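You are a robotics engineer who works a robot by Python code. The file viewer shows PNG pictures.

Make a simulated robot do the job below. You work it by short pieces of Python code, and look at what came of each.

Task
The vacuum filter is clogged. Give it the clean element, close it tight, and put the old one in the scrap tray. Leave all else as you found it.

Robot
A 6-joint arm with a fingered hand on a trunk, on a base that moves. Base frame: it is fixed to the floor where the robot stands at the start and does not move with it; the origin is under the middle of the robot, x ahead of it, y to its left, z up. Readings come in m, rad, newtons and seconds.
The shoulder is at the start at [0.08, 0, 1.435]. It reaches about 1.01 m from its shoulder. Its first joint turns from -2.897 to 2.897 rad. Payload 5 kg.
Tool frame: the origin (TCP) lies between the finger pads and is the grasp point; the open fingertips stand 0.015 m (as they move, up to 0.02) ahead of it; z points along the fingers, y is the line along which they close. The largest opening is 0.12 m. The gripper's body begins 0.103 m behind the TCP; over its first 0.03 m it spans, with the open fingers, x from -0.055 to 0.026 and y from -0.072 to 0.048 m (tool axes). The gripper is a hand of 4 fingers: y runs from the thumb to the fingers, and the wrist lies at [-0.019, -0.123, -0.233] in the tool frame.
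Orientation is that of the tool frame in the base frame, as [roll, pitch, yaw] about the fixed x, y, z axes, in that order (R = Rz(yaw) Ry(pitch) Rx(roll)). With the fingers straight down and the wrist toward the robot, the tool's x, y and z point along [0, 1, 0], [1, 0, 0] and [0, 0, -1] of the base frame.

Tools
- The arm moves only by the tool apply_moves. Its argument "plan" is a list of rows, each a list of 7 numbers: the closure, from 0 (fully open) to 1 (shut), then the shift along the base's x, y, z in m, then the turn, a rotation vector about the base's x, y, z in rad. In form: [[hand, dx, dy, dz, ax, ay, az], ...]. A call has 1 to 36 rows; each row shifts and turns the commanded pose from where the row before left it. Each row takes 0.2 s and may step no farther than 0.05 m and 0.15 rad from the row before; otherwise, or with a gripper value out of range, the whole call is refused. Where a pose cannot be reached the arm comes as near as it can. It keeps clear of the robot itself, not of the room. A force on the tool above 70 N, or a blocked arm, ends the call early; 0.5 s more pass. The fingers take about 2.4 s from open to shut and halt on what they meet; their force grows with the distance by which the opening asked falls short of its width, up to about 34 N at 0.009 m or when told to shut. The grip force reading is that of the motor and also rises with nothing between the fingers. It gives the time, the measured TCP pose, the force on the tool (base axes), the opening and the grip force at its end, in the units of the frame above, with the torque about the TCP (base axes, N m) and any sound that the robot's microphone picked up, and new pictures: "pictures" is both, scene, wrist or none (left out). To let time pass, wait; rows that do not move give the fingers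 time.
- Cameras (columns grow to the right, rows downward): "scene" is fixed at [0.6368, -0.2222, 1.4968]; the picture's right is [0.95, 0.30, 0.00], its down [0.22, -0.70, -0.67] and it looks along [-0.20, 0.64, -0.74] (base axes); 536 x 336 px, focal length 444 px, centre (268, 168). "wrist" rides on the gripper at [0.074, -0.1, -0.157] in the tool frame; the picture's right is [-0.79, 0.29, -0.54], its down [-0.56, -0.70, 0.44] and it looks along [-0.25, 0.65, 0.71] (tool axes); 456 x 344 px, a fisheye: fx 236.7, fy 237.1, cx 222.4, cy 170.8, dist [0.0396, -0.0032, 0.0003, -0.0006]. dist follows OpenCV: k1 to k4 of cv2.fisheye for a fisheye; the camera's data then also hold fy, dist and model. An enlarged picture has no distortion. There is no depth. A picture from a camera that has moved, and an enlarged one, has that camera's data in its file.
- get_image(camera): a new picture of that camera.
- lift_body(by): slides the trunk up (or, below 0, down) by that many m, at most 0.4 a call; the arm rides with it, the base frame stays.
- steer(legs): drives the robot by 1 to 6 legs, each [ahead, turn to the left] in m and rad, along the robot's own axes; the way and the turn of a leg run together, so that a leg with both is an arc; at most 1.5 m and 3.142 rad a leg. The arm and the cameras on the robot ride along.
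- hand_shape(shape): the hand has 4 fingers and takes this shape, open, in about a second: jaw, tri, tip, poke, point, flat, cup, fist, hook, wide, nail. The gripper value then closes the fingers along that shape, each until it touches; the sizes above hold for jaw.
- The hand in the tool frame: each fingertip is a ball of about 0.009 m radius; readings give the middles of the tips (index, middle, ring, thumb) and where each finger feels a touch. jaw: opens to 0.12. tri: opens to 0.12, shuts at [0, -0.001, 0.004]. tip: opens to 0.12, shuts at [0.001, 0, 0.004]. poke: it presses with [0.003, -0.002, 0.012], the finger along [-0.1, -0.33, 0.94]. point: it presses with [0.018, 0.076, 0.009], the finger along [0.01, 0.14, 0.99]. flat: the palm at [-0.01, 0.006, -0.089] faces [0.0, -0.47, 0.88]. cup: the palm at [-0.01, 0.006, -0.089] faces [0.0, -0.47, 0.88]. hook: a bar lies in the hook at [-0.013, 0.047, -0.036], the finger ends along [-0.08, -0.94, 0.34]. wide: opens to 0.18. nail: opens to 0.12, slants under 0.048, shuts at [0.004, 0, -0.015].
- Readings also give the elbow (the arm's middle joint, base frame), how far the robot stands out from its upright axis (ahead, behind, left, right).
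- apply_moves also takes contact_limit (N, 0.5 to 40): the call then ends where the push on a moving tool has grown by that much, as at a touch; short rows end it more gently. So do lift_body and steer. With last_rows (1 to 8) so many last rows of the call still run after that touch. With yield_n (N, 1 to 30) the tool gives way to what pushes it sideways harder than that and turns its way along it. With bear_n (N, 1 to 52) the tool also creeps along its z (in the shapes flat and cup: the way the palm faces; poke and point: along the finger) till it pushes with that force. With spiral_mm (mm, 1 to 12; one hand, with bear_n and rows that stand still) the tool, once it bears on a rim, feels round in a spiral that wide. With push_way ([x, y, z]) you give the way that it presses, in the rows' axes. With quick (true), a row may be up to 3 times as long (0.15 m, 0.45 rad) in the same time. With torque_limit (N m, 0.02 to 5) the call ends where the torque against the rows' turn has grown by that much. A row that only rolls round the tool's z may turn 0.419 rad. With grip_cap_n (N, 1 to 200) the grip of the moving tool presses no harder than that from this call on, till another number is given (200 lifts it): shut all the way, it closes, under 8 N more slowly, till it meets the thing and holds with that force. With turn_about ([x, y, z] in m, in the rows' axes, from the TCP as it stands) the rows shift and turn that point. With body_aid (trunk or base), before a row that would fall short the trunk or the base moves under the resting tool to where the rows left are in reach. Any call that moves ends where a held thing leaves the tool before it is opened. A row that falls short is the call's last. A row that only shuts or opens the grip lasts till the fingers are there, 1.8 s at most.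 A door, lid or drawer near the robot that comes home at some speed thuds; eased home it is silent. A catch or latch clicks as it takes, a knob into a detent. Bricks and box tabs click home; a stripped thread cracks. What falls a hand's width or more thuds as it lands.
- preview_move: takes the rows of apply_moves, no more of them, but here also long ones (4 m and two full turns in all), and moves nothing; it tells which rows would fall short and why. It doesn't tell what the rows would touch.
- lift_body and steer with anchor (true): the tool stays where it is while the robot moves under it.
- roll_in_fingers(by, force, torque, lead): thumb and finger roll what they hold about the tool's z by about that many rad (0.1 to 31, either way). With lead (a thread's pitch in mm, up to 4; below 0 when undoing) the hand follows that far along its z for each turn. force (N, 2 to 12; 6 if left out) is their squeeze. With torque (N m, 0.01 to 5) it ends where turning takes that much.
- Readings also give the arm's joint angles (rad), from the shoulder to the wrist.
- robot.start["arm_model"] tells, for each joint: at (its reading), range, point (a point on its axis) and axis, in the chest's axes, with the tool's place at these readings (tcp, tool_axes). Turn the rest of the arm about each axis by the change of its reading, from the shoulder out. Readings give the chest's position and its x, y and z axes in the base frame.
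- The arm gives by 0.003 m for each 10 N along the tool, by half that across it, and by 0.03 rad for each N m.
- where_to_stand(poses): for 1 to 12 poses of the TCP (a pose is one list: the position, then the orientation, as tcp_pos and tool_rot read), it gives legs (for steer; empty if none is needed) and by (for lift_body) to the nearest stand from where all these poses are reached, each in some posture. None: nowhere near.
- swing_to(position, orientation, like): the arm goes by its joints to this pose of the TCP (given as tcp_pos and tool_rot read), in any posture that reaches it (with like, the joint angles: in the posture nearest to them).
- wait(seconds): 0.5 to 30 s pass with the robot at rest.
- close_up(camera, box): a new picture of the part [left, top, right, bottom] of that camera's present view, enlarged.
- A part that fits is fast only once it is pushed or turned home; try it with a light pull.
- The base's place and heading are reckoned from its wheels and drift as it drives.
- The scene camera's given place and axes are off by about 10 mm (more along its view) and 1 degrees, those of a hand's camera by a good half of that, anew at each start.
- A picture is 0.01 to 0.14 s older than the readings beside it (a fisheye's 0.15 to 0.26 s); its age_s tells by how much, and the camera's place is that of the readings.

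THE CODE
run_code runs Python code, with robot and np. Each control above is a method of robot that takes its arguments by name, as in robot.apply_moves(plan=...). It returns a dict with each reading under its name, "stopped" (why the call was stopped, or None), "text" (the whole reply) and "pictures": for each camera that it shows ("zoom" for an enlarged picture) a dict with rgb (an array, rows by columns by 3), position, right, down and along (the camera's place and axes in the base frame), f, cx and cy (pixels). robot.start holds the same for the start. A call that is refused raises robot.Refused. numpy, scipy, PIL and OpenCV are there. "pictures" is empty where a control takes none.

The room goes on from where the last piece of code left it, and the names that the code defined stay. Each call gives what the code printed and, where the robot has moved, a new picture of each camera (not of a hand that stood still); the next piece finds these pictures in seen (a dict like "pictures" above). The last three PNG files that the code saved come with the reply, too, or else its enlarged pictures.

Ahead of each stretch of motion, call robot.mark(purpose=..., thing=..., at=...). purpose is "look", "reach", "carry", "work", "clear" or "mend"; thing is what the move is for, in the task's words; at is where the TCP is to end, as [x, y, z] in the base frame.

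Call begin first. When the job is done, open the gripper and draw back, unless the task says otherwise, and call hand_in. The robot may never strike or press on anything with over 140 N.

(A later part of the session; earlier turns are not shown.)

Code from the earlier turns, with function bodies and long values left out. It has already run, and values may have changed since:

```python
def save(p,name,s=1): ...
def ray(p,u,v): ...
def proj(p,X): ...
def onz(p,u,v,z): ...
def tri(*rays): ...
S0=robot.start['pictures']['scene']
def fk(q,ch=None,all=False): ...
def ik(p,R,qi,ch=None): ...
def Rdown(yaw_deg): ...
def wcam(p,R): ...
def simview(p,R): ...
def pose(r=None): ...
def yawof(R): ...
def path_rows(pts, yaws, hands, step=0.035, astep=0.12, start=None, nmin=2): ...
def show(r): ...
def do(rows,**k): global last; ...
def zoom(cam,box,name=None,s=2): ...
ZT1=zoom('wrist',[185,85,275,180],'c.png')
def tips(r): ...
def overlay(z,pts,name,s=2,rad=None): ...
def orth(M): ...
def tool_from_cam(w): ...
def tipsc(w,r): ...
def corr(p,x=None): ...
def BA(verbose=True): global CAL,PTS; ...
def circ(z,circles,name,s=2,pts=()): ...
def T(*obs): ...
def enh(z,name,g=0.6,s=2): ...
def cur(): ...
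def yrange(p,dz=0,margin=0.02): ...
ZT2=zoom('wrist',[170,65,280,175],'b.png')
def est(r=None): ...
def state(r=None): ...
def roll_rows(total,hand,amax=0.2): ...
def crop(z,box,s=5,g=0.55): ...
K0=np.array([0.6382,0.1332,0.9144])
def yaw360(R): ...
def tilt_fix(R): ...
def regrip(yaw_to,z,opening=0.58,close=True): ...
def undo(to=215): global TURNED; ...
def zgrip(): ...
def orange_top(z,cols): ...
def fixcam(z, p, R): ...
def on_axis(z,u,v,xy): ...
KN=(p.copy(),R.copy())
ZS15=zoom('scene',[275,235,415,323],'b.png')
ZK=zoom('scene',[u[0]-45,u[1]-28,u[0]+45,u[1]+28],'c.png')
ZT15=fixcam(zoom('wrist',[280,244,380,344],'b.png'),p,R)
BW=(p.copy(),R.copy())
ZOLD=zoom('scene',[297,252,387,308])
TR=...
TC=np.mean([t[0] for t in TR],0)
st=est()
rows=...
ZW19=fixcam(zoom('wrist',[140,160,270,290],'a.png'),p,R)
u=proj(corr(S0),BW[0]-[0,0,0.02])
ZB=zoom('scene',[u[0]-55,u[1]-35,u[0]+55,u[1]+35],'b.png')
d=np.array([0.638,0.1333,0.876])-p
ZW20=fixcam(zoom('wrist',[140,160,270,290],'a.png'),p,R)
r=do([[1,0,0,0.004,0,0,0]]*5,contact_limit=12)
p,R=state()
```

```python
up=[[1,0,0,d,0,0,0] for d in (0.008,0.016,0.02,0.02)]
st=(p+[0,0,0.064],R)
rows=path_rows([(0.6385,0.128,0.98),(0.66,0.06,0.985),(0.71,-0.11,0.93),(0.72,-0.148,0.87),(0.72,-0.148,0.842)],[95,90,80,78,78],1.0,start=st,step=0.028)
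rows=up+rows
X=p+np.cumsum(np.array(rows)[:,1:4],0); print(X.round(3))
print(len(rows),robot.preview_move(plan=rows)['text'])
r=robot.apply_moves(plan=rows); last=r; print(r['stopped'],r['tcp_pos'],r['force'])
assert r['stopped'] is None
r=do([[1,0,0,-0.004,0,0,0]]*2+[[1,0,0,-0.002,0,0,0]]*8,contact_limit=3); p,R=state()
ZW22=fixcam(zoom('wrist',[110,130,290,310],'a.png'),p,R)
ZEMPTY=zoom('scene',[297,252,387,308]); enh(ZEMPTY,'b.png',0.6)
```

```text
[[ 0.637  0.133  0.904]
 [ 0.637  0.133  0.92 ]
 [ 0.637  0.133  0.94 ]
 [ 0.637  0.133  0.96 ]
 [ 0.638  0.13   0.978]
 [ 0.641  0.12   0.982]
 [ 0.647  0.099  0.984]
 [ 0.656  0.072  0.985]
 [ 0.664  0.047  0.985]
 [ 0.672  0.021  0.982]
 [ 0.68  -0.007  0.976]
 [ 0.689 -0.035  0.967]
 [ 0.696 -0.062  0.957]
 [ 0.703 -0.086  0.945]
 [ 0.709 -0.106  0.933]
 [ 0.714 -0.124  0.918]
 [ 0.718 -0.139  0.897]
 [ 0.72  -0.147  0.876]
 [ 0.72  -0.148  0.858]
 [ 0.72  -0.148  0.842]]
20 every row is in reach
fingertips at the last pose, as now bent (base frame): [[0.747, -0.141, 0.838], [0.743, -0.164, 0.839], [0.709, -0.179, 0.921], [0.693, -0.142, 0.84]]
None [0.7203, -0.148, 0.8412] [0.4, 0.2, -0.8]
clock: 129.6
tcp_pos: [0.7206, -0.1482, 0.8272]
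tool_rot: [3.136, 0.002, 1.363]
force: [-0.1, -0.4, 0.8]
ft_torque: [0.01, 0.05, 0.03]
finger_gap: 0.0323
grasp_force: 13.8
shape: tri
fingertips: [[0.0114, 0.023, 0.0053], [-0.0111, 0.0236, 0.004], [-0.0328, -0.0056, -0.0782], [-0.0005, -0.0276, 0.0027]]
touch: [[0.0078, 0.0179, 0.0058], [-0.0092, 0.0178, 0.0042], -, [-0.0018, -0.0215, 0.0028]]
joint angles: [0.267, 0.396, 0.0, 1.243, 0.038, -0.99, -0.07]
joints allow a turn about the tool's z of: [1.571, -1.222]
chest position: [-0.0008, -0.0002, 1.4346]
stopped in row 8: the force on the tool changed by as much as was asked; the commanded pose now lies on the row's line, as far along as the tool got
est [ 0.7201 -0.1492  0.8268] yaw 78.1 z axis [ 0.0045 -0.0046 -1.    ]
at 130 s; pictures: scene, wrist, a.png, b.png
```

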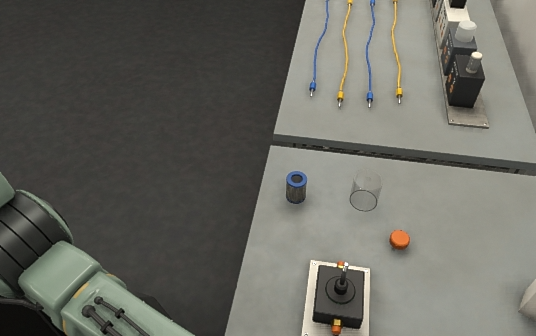

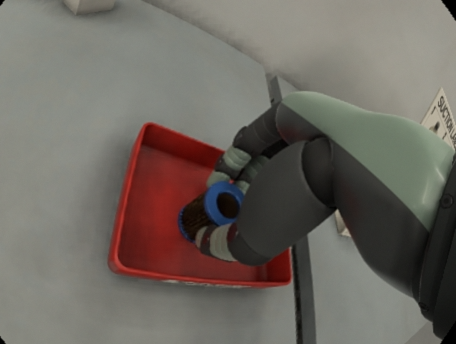

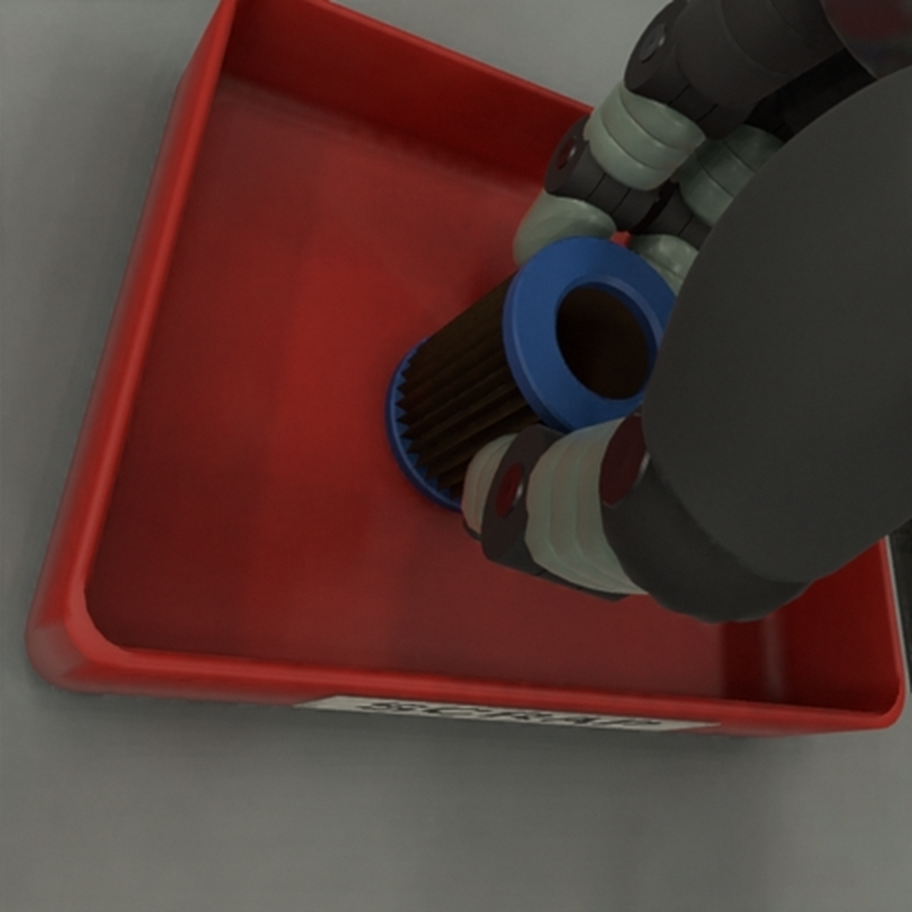

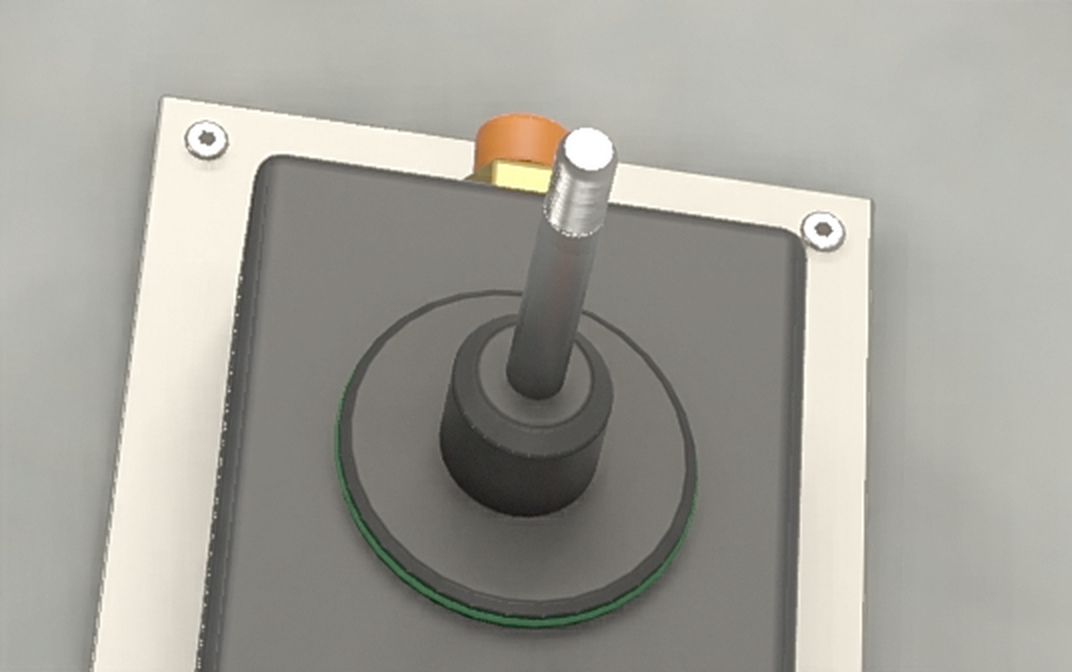

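```python
print('bowl ring',onz(corr(ZB),501.5/2,457/2,0.780),'hole',onz(corr(ZB),553/2,248/2,0.848),'tcp',BW[0])
print('knob',onz(corr(ZK),541/2,342/2,0.8015),KN[0], T((ZK,541,342),(ZS15,955,22)) if False else '')
print('rod top',onz(corr(ZEMPTY),589/2,149/2,0.9118),'seat',onz(corr(ZEMPTY),517/2,446/2,0.832))
ZE2=zoom('scene',[251,159,341,215])
ex,ey=0.507,0.344
circ(ZE2,[(ex,ey,0.835,0.021),(ex,ey,0.835,0.0115),(ex,ey,0.780,0.021)],'a.png')
circ(ZOLD,[(0.6375,0.1333,0.8868,0.021),(0.6375,0.1333,0.8868,0.0115),(0.6375,0.1333,0.832,0.021)],'b.png')
```

```text
bowl ring [0.6448 0.3724 0.78  ] hole [0.6453 0.3733 0.848 ] tcp [0.6468 0.3755 0.8369]
knob [0.7249 0.2863 0.8015] [0.7255 0.2892 0.7975] 
rod top [0.6373 0.1329 0.9118] seat [0.6368 0.1327 0.832 ]
at 130 s; pictures: a.png, b.png
```

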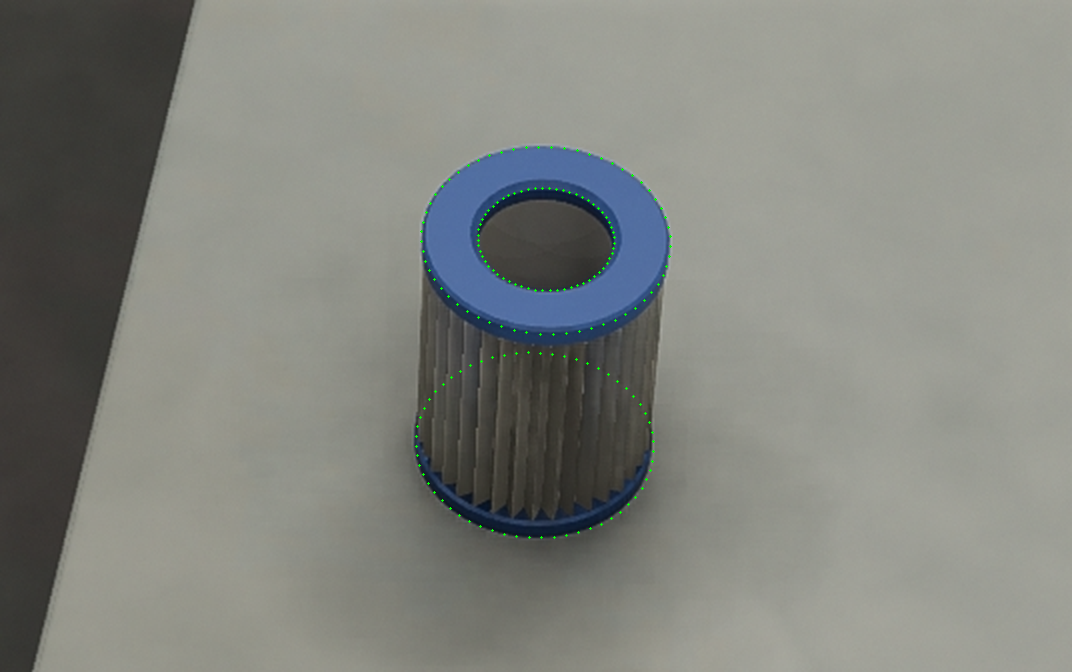

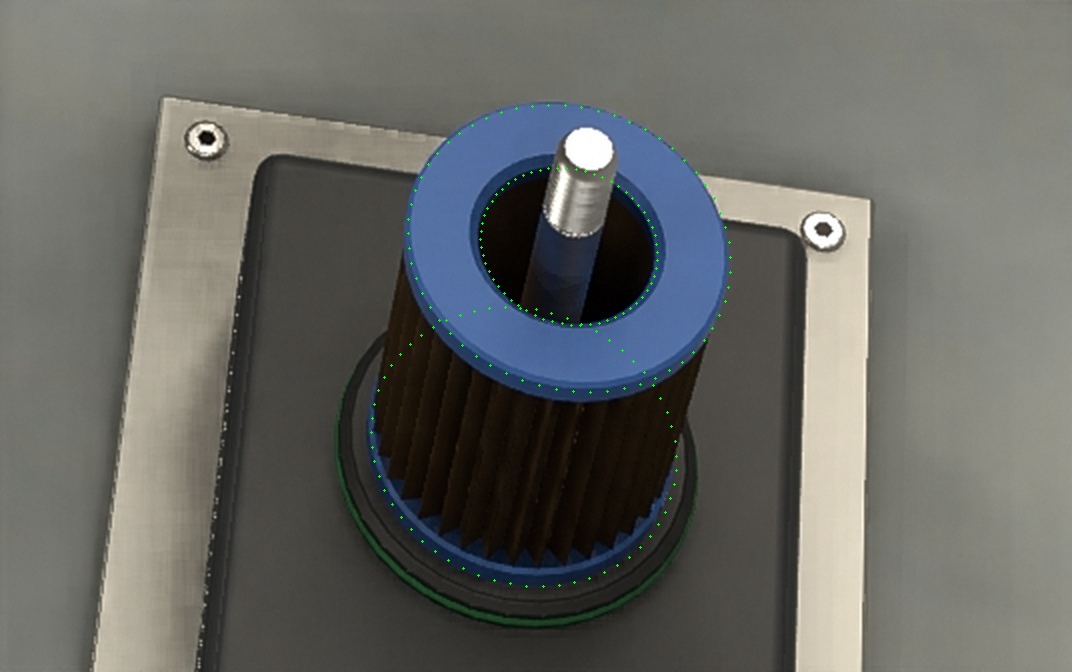

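```python
robot.mark(purpose='clear',thing='old element',at=[0.72,-0.149,0.87])
last=robot.apply_moves(plan=[[0.52,0,0,0,0,0,0],[0.52,0,0,0.012,0,0,0],[0.52,0,0,0.028,0,0,0]],grip_cap_n=200)
st=est()
ZTR=zoom('wrist',[110,130,290,310],'b.png')
robot.mark(purpose='reach',thing='clean element',at=[0.508,0.3465,0.8245])
rows=path_rows([(0.705,-0.115,0.92),(0.60,0.13,0.965),(0.518,0.325,0.905),(0.508,0.3465,0.865),(0.508,0.3465,0.8245)],[80,95,108,110,110],[0.52,0.5,0.45,0.4,0.4,0.4],start=st,step=0.033)
X=st[0]+np.cumsum(np.array(rows)[:,1:4],0); print(X.round(3))
print(len(rows),robot.preview_move(plan=rows)['text'])
r=do(rows); p,R=state()
ZW23=fixcam(zoom('wrist',[140,160,270,290]),p,R); circ(ZW23,[(0.508,0.3465,0.835,0.021),(0.508,0.3465,0.835,0.0115),(0.508,0.3465,0.780,0.021)],'a.png')
```

```text
[[ 0.716 -0.139  0.885]
 [ 0.711 -0.129  0.905]
 [ 0.706 -0.116  0.919]
 [ 0.698 -0.1    0.927]
 [ 0.689 -0.079  0.935]
 [ 0.678 -0.054  0.942]
 [ 0.666 -0.027  0.949]
 [ 0.653  0.004  0.954]
 [ 0.64   0.036  0.959]
 [ 0.626  0.069  0.962]
 [ 0.612  0.102  0.964]
 [ 0.599  0.133  0.965]
 [ 0.586  0.164  0.963]
 [ 0.572  0.196  0.958]
 [ 0.559  0.228  0.95 ]
 [ 0.547  0.258  0.941]
 [ 0.535  0.285  0.929]
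 [ 0.526  0.307  0.918]
 [ 0.518  0.325  0.905]
 [ 0.511  0.34   0.886]
 [ 0.508  0.346  0.864]
 [ 0.508  0.346  0.843]
 [ 0.508  0.346  0.824]]
23 every row is in reach
fingertips at the last pose, as now bent (base frame): [[0.541, 0.369, 0.819], [0.548, 0.349, 0.819], [0.513, 0.312, 0.891], [0.471, 0.333, 0.821]]
clock: 136.9
tcp_pos: [0.5081, 0.3472, 0.8244]
tool_rot: [-3.134, -0.001, 1.912]
force: [-1.1, 0.0, -0.5]
ft_torque: [-0.01, 0.0, -0.02]
finger_gap: 0.0719
grasp_force: 0.2
shape: tri
fingertips: [[0.0114, 0.0452, 0.0047], [-0.0112, 0.0451, 0.0054], [-0.0327, -0.0082, -0.0658], [0.0003, -0.0465, 0.004]]
joint angles: [-0.731, 0.127, 0.0, 1.623, -0.248, -1.159, 0.417]
joints allow a turn about the tool's z of: [2.094, -2.443]
chest position: [-0.0004, -0.0001, 1.4347]
est [0.5087 0.3467 0.8249] yaw 109.6 z axis [-0.0064 -0.0018 -1.    ]
at 137 s; pictures: scene, wrist, b.png, a.png
```

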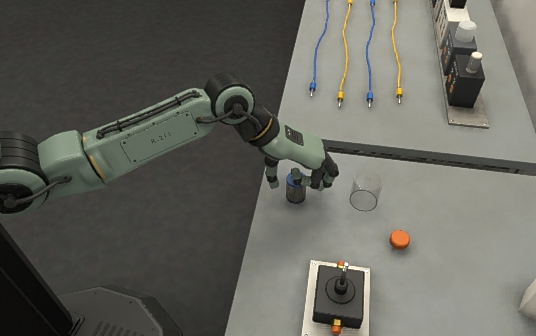

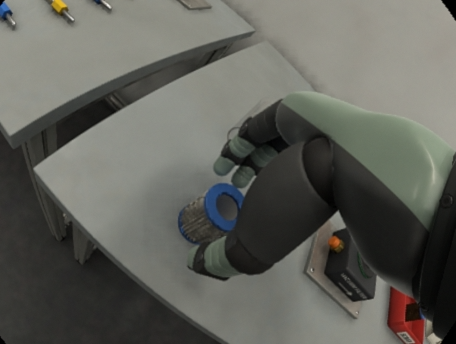

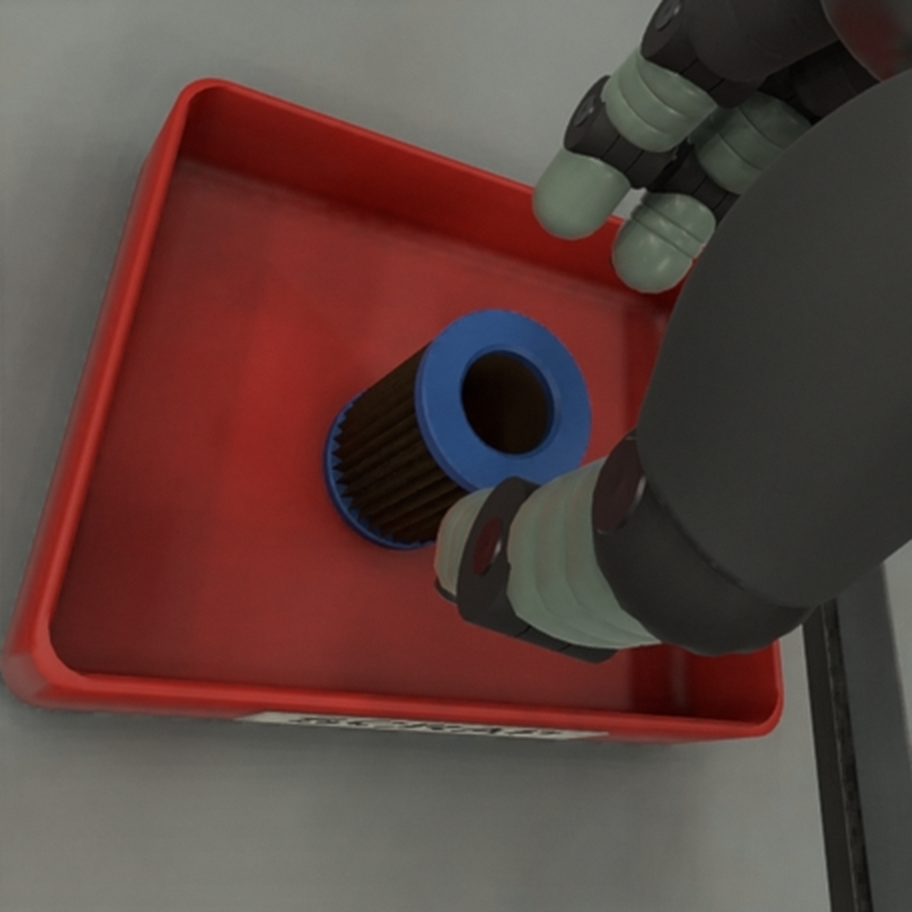

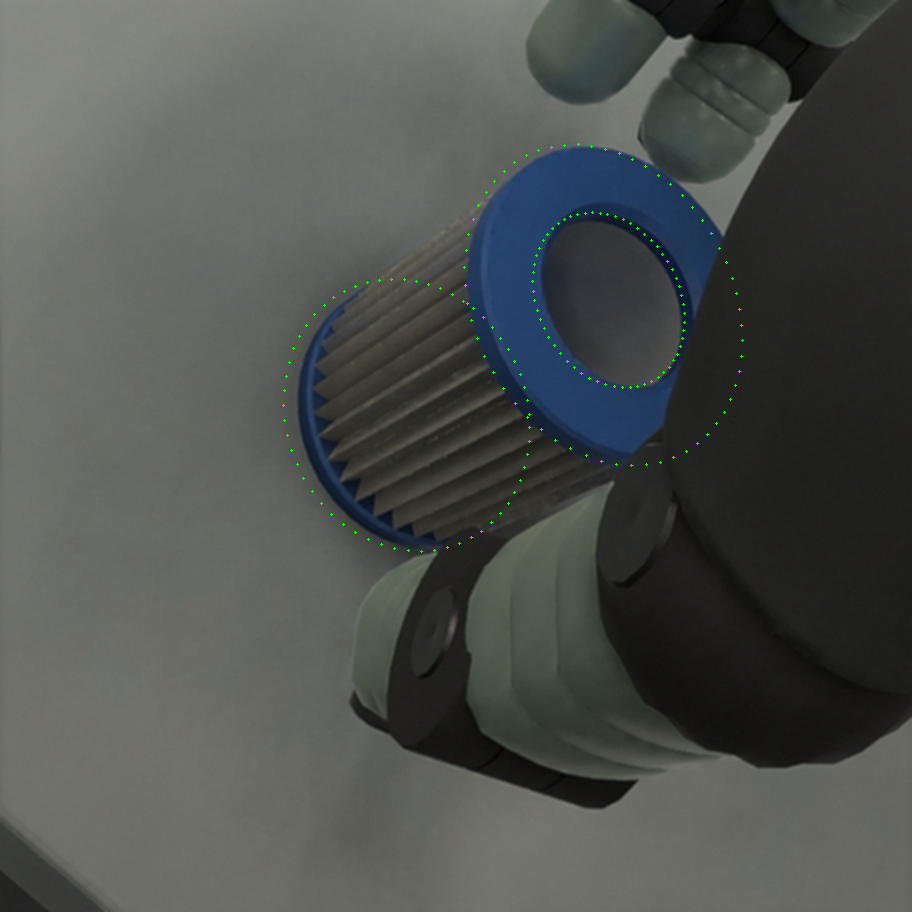

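```python
r=do([[1,0,0,0,0,0,0]]*3,grip_cap_n=12); p,R=state(); NG=(p.copy(),R.copy())
ZW24=fixcam(zoom('wrist',[140,160,270,290],'a.png'),p,R)
robot.mark(purpose='carry',thing='clean element',at=[0.638,0.1333,0.8765])
rows=path_rows([(0.511,0.343,0.87),(0.57,0.25,0.965),(0.62,0.162,0.982),(0.638,0.1333,0.972)],[110,104,98,95],1.0,start=(p,R),step=0.026)
X=p+np.cumsum(np.array(rows)[:,1:4],0); print(X.round(3))
print(len(rows),robot.preview_move(plan=rows)['text'])
r=do(rows); p,R=state()
ZW25=fixcam(zoom('wrist',[140,160,270,290],'b.png'),p,R); ZS25=zoom('scene',[280,220,410,302],'c.png')
```

```text
clock: 139.2
tcp_pos: [0.5082, 0.3474, 0.8241]
tool_rot: [-3.134, -0.001, 1.912]
force: [0.1, 0.1, 0.3]
mean force: [0.03, -0.08, 0.01]
ft_torque: [0.03, 0.01, -0.03]
finger_gap: 0.0322
grasp_force: 12.0
shape: tri
fingertips: [[0.0118, 0.0225, 0.0057], [-0.0113, 0.0239, 0.0047], [-0.0326, -0.0082, -0.0728], [0.0009, -0.0294, 0.0029]]
touch: [[0.0082, 0.0184, 0.0052], [-0.0081, 0.018, 0.0047], -, [0.0004, -0.0203, 0.0032]]
joint angles: [-0.731, 0.127, 0.0, 1.621, -0.248, -1.157, 0.417]
joints allow a turn about the tool's z of: [2.094, -2.443]
chest position: [-0.0004, -0.0001, 1.4347]
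est [0.5087 0.3468 0.8244] yaw 109.6 z axis [-0.0063 -0.0017 -1.    ]
[[0.509 0.346 0.84 ]
 [0.51  0.345 0.858]
 [0.512 0.342 0.876]
 [0.517 0.334 0.895]
 [0.525 0.32  0.914]
 [0.537 0.302 0.932]
 [0.55  0.282 0.949]
 [0.564 0.26  0.961]
 [0.576 0.24  0.968]
 [0.588 0.219 0.974]
 [0.6   0.197 0.979]
 [0.611 0.177 0.981]
 [0.621 0.16  0.982]
 [0.63  0.145 0.978]
 [0.638 0.133 0.972]]
15 every row is in reach
fingertips at the last pose, as now bent (base frame): [[0.66, 0.147, 0.967], [0.663, 0.124, 0.967], [0.633, 0.099, 1.045], [0.609, 0.131, 0.969]]
clock: 142.7
tcp_pos: [0.6383, 0.1317, 0.9711]
tool_rot: [-3.141, -0.001, 1.661]
force: [0.1, 0.2, -0.7]
ft_torque: [-0.01, 0.03, 0.0]
finger_gap: 0.0322
grasp_force: 12.2
shape: tri
fingertips: [[0.012, 0.0216, 0.0047], [-0.0122, 0.0234, 0.004], [-0.0332, -0.0049, -0.0766], [-0.0001, -0.0287, 0.0035]]
touch: [[0.0077, 0.0167, 0.0053], [-0.0087, 0.0188, 0.0044], -, [0.0013, -0.0208, 0.0035]]
joint angles: [-0.227, 0.264, 0.0, 1.885, -0.08, -1.506, 0.113]
joints allow a turn about the tool's z of: [1.396, -1.745]
chest position: [-0.0002, -0.0003, 1.4347]
est [0.6386 0.1316 0.9722] yaw 95.3 z axis [ 0.0003  0.0014 -1.    ]
at 143 s; pictures: scene, wrist, a.png, b.png, c.png
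```

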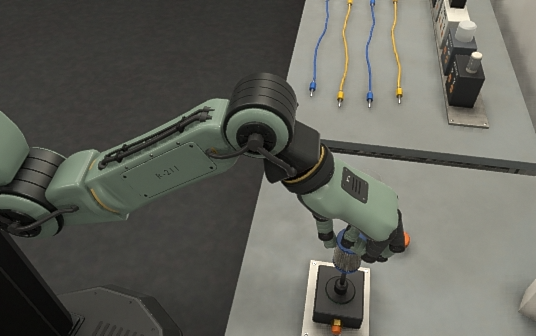

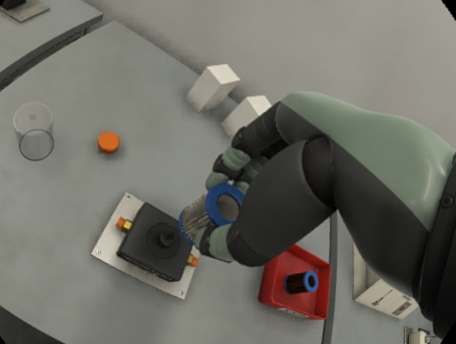

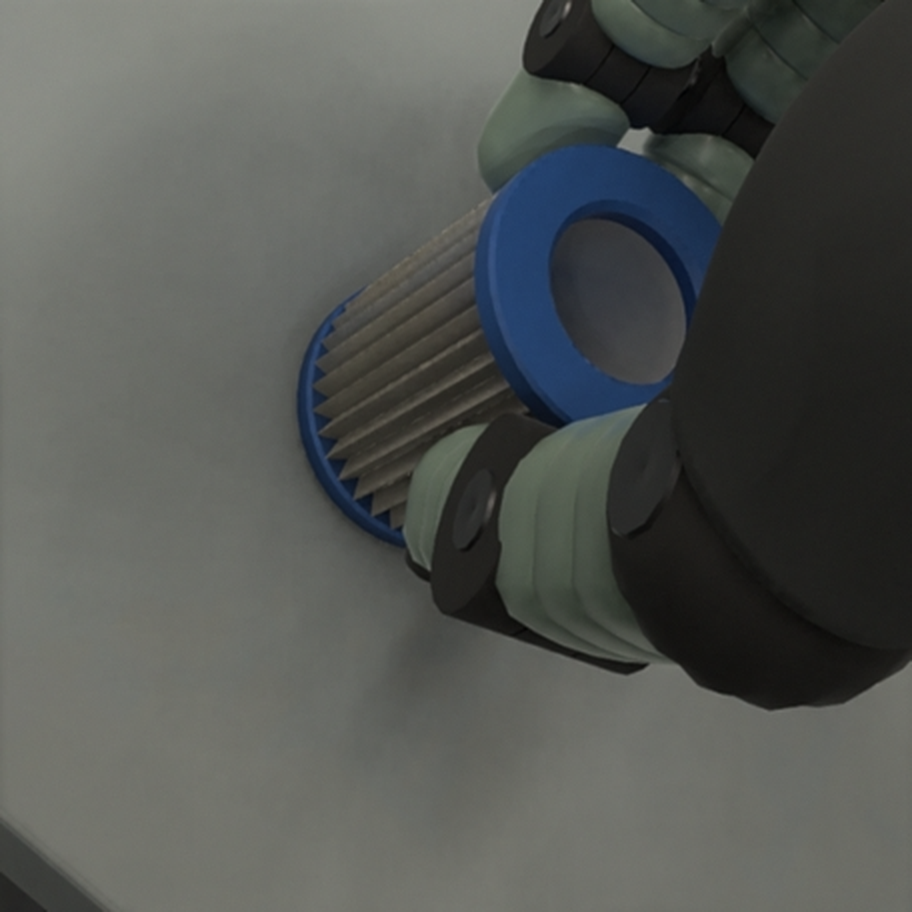

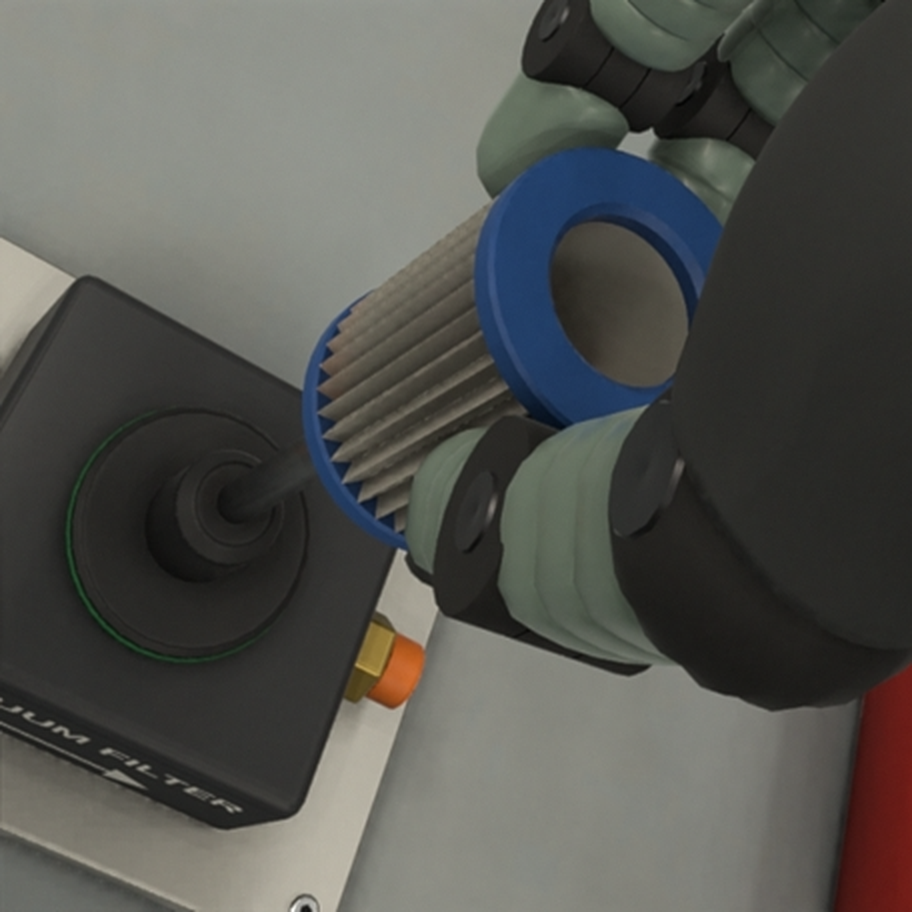

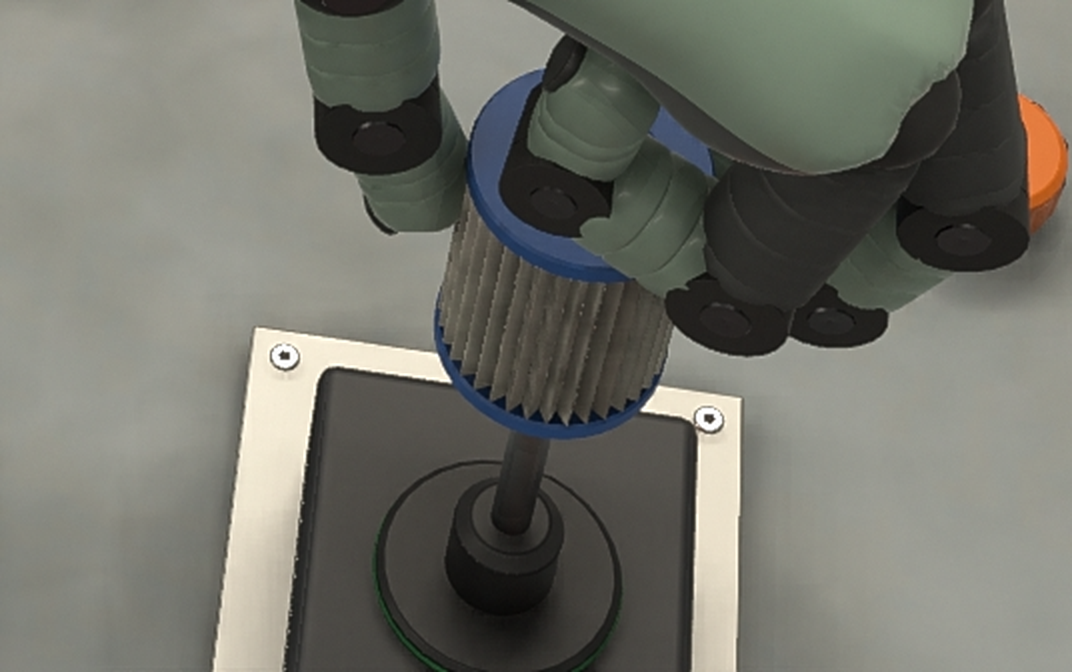

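```python
zb=p[2]-0.0444
C2=[(0.6375,0.1333,zb,0.021),(0.6375,0.1333,zb+0.055,0.021),(0.6375,0.1333,0.8315,0.0245)]
circ(ZS25,C2,'a.png'); circ(ZW25,C2,'b.png')
circ(ZW20,[(0.6375,0.1333,0.832,0.021),(0.6375,0.1333,0.887,0.021),(0.6375,0.1333,0.8315,0.0245)],'c.png')
```

```text
at 143 s; pictures: a.png, b.png, c.png
```

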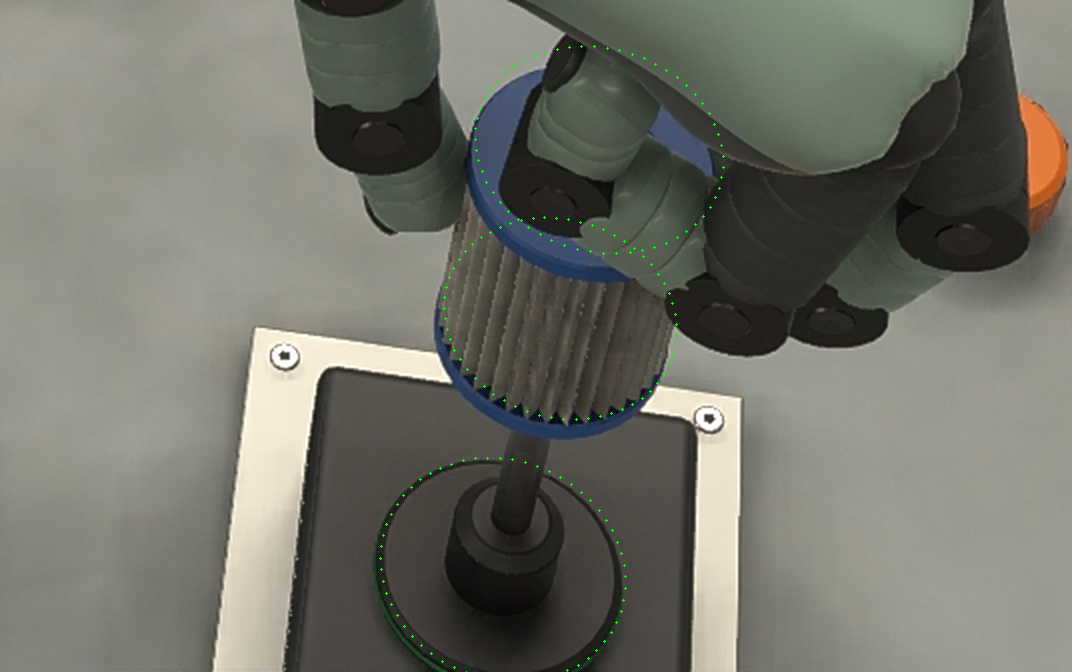

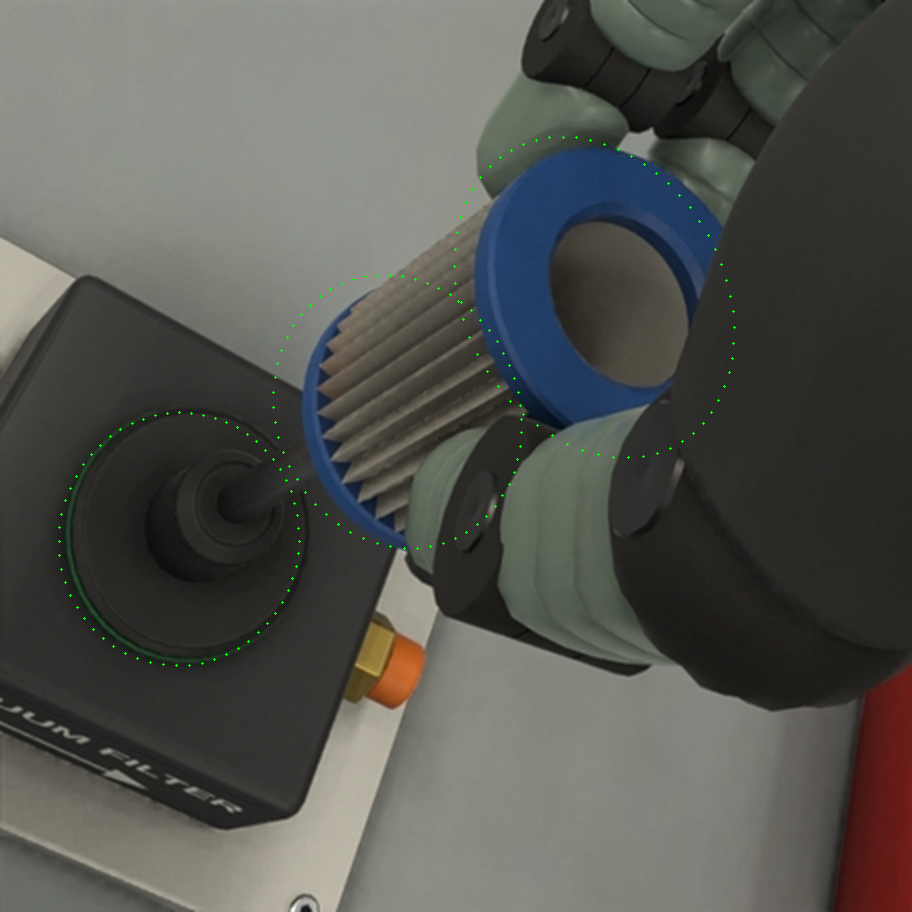

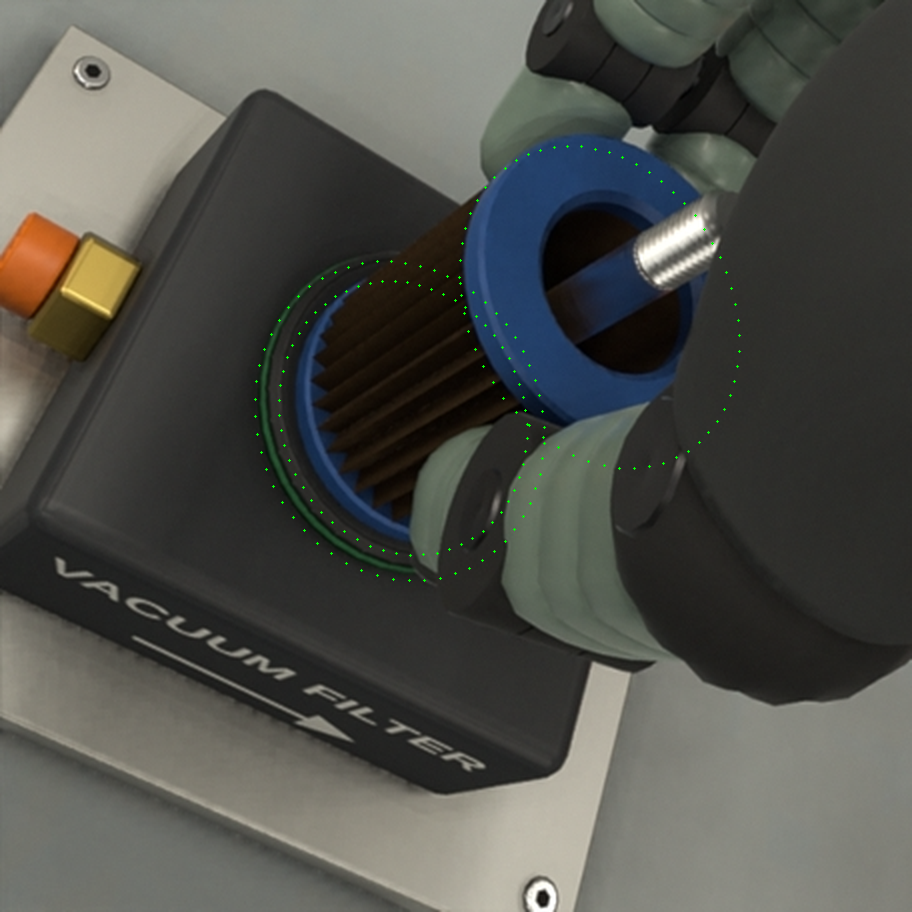

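```python
dz=0.903-p[2]
rows=[[1,0,0.0015,dz*0.12,0,0,0],[1,0,0.0009,dz*0.2,0,0,0]]+[[1,0,0,dz*f,0,0,0] for f in (0.22,0.2,0.16,0.1)]
r=robot.apply_moves(plan=rows); last=r; print(r['stopped'],r['tcp_pos'],r['force'])
assert r['stopped'] is None and abs(r['force'][2])<3
r=do([[1,0,0,-0.004,0,0,0]]*5+[[1,0,0,-0.002,0,0,0]]*7,contact_limit=5); p,R=state()
ZW26=fixcam(zoom('wrist',[140,160,270,290],'a.png'),p,R); ZS26=zoom('scene',[297,252,387,308]); enh(ZS26,'b.png',0.7)
```

```text
None [0.6381, 0.1359, 0.9023] [0.3, 0.0, -0.2]
clock: 147.0
tcp_pos: [0.6394, 0.135, 0.8778]
tool_rot: [3.141, 0.0, 1.661]
force: [0.1, 0.5, 1.2]
ft_torque: [0.01, -0.03, 0.03]
finger_gap: 0.0322
grasp_force: 11.9
shape: tri
fingertips: [[0.012, 0.0216, 0.0047], [-0.0122, 0.0234, 0.004], [-0.0332, -0.0049, -0.0766], [-0.0001, -0.0287, 0.0035]]
touch: [[0.0076, 0.0168, 0.005], [-0.0083, 0.0182, 0.0041], -, [0.0017, -0.0203, 0.0038]]
joint angles: [-0.236, 0.19, 0.0, 1.691, -0.093, -1.241, 0.145]
joints allow a turn about the tool's z of: [2.443, -2.443]
chest position: [-0.0007, -0.0002, 1.4346]
stopped in row 11: the force on the tool changed by as much as was asked; the commanded pose now lies on the row's line, as far along as the tool got
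est [0.6385 0.135  0.8771] yaw 95.2 z axis [ 0.0011 -0.0005 -1.    ]
at 147 s; pictures: scene, wrist, a.png, b.png
```

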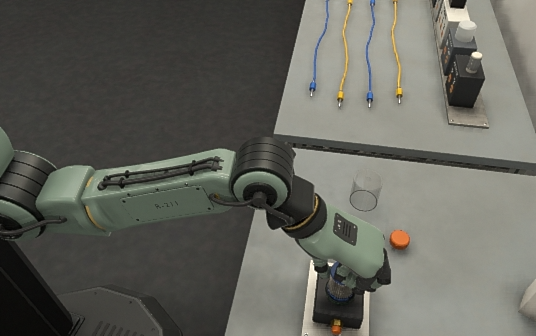

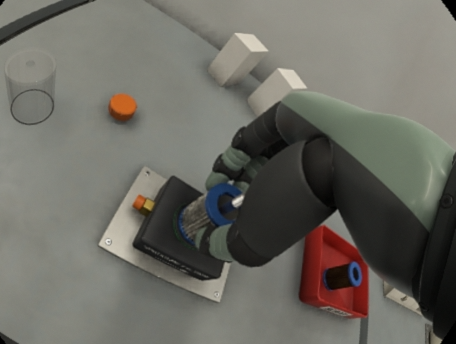

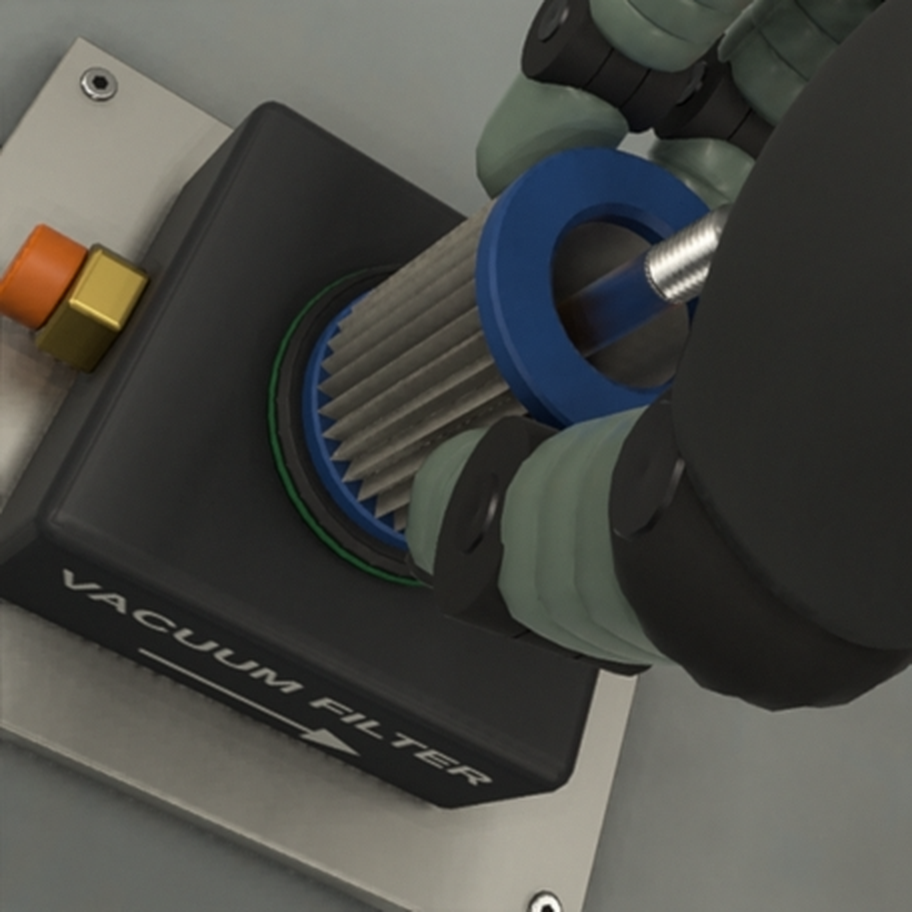

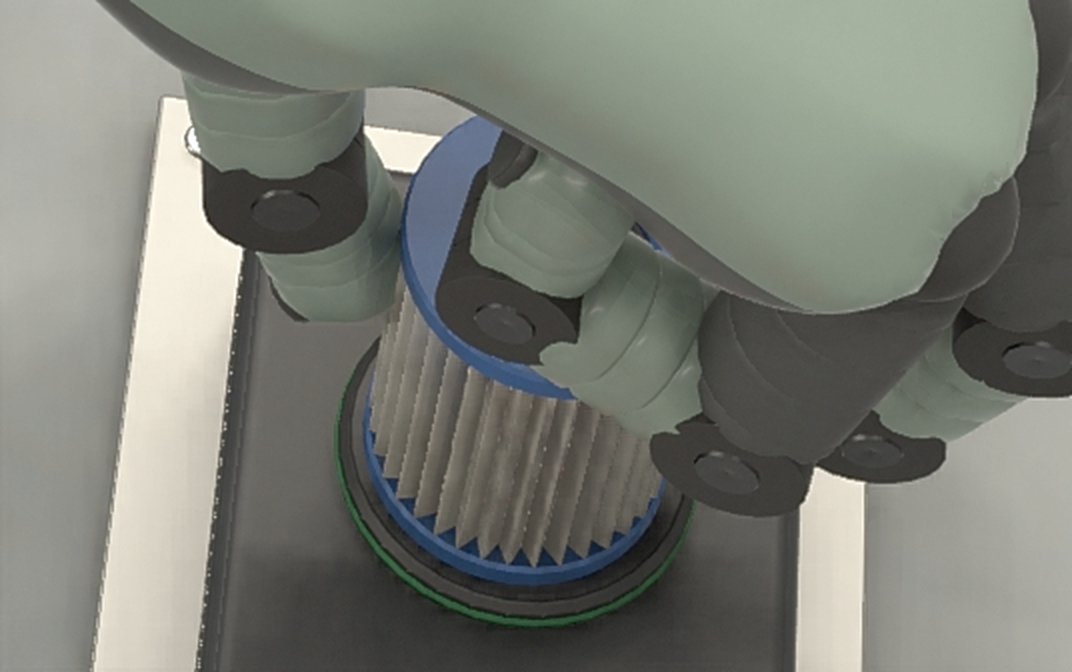

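```python
robot.mark(purpose='clear',thing='clean element',at=[0.6385,0.135,0.94])
last=robot.apply_moves(plan=[[0.48,0,0,0,0,0,0],[0.46,0,0,0.012,0,0,0],[0.44,0,0,0.024,0,0,0],[0.42,0,0,0.02,0,0,0]],grip_cap_n=200)
st=est()
robot.mark(purpose='reach',thing='filter bowl',at=[0.6465,0.3753,0.837])
rows=path_rows([(0.64,0.19,0.945),(0.6455,0.345,0.905),(0.6463,0.3753,0.868),(0.6463,0.3753,0.837)],[98,104,105,105],[0.42,0.36,0.3,0.3,0.3],start=st,step=0.028)
X=st[0]+np.cumsum(np.array(rows)[:,1:4],0); print(X.round(3))
print(len(rows),robot.preview_move(plan=rows)['text'])
r=do(rows); p,R=state()
ZW27=fixcam(zoom('wrist',[140,160,270,290],'a.png'),p,R); ZNEW=zoom('scene',[297,252,387,308]); enh(ZNEW,'b.png',0.7)
```

```text
[[0.637 0.15  0.937]
 [0.639 0.168 0.942]
 [0.64  0.19  0.945]
 [0.641 0.214 0.944]
 [0.642 0.241 0.94 ]
 [0.643 0.269 0.934]
 [0.644 0.297 0.926]
 [0.645 0.322 0.916]
 [0.645 0.343 0.906]
 [0.646 0.363 0.891]
 [0.646 0.375 0.871]
 [0.646 0.375 0.853]
 [0.646 0.375 0.837]]
13 every row is in reach
fingertips at the last pose, as now bent (base frame): [[0.688, 0.398, 0.834], [0.694, 0.376, 0.834], [0.649, 0.342, 0.905], [0.606, 0.364, 0.836]]
clock: 152.6
tcp_pos: [0.6514, 0.3765, 0.8379]
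tool_rot: [-3.141, -0.003, 1.832]
force: [0.1, 0.3, -0.1]
ft_torque: [-0.01, 0.0, 0.01]
finger_gap: 0.0842
grasp_force: 0.2
shape: tri
fingertips: [[0.0121, 0.0503, 0.0052], [-0.0114, 0.0507, 0.0053], [-0.0332, -0.0082, -0.066], [-0.0008, -0.0524, 0.0036]]
joint angles: [-0.62, 0.468, 0.0, 1.162, -0.244, -1.028, 0.419]
joints allow a turn about the tool's z of: [1.047, -1.396]
chest position: [-0.0003, 0.0002, 1.4347]
est [0.6497 0.3766 0.8376] yaw 105.0 z axis [-0.0011  0.0037 -1.    ]
at 153 s; pictures: scene, wrist, a.png, b.png
```

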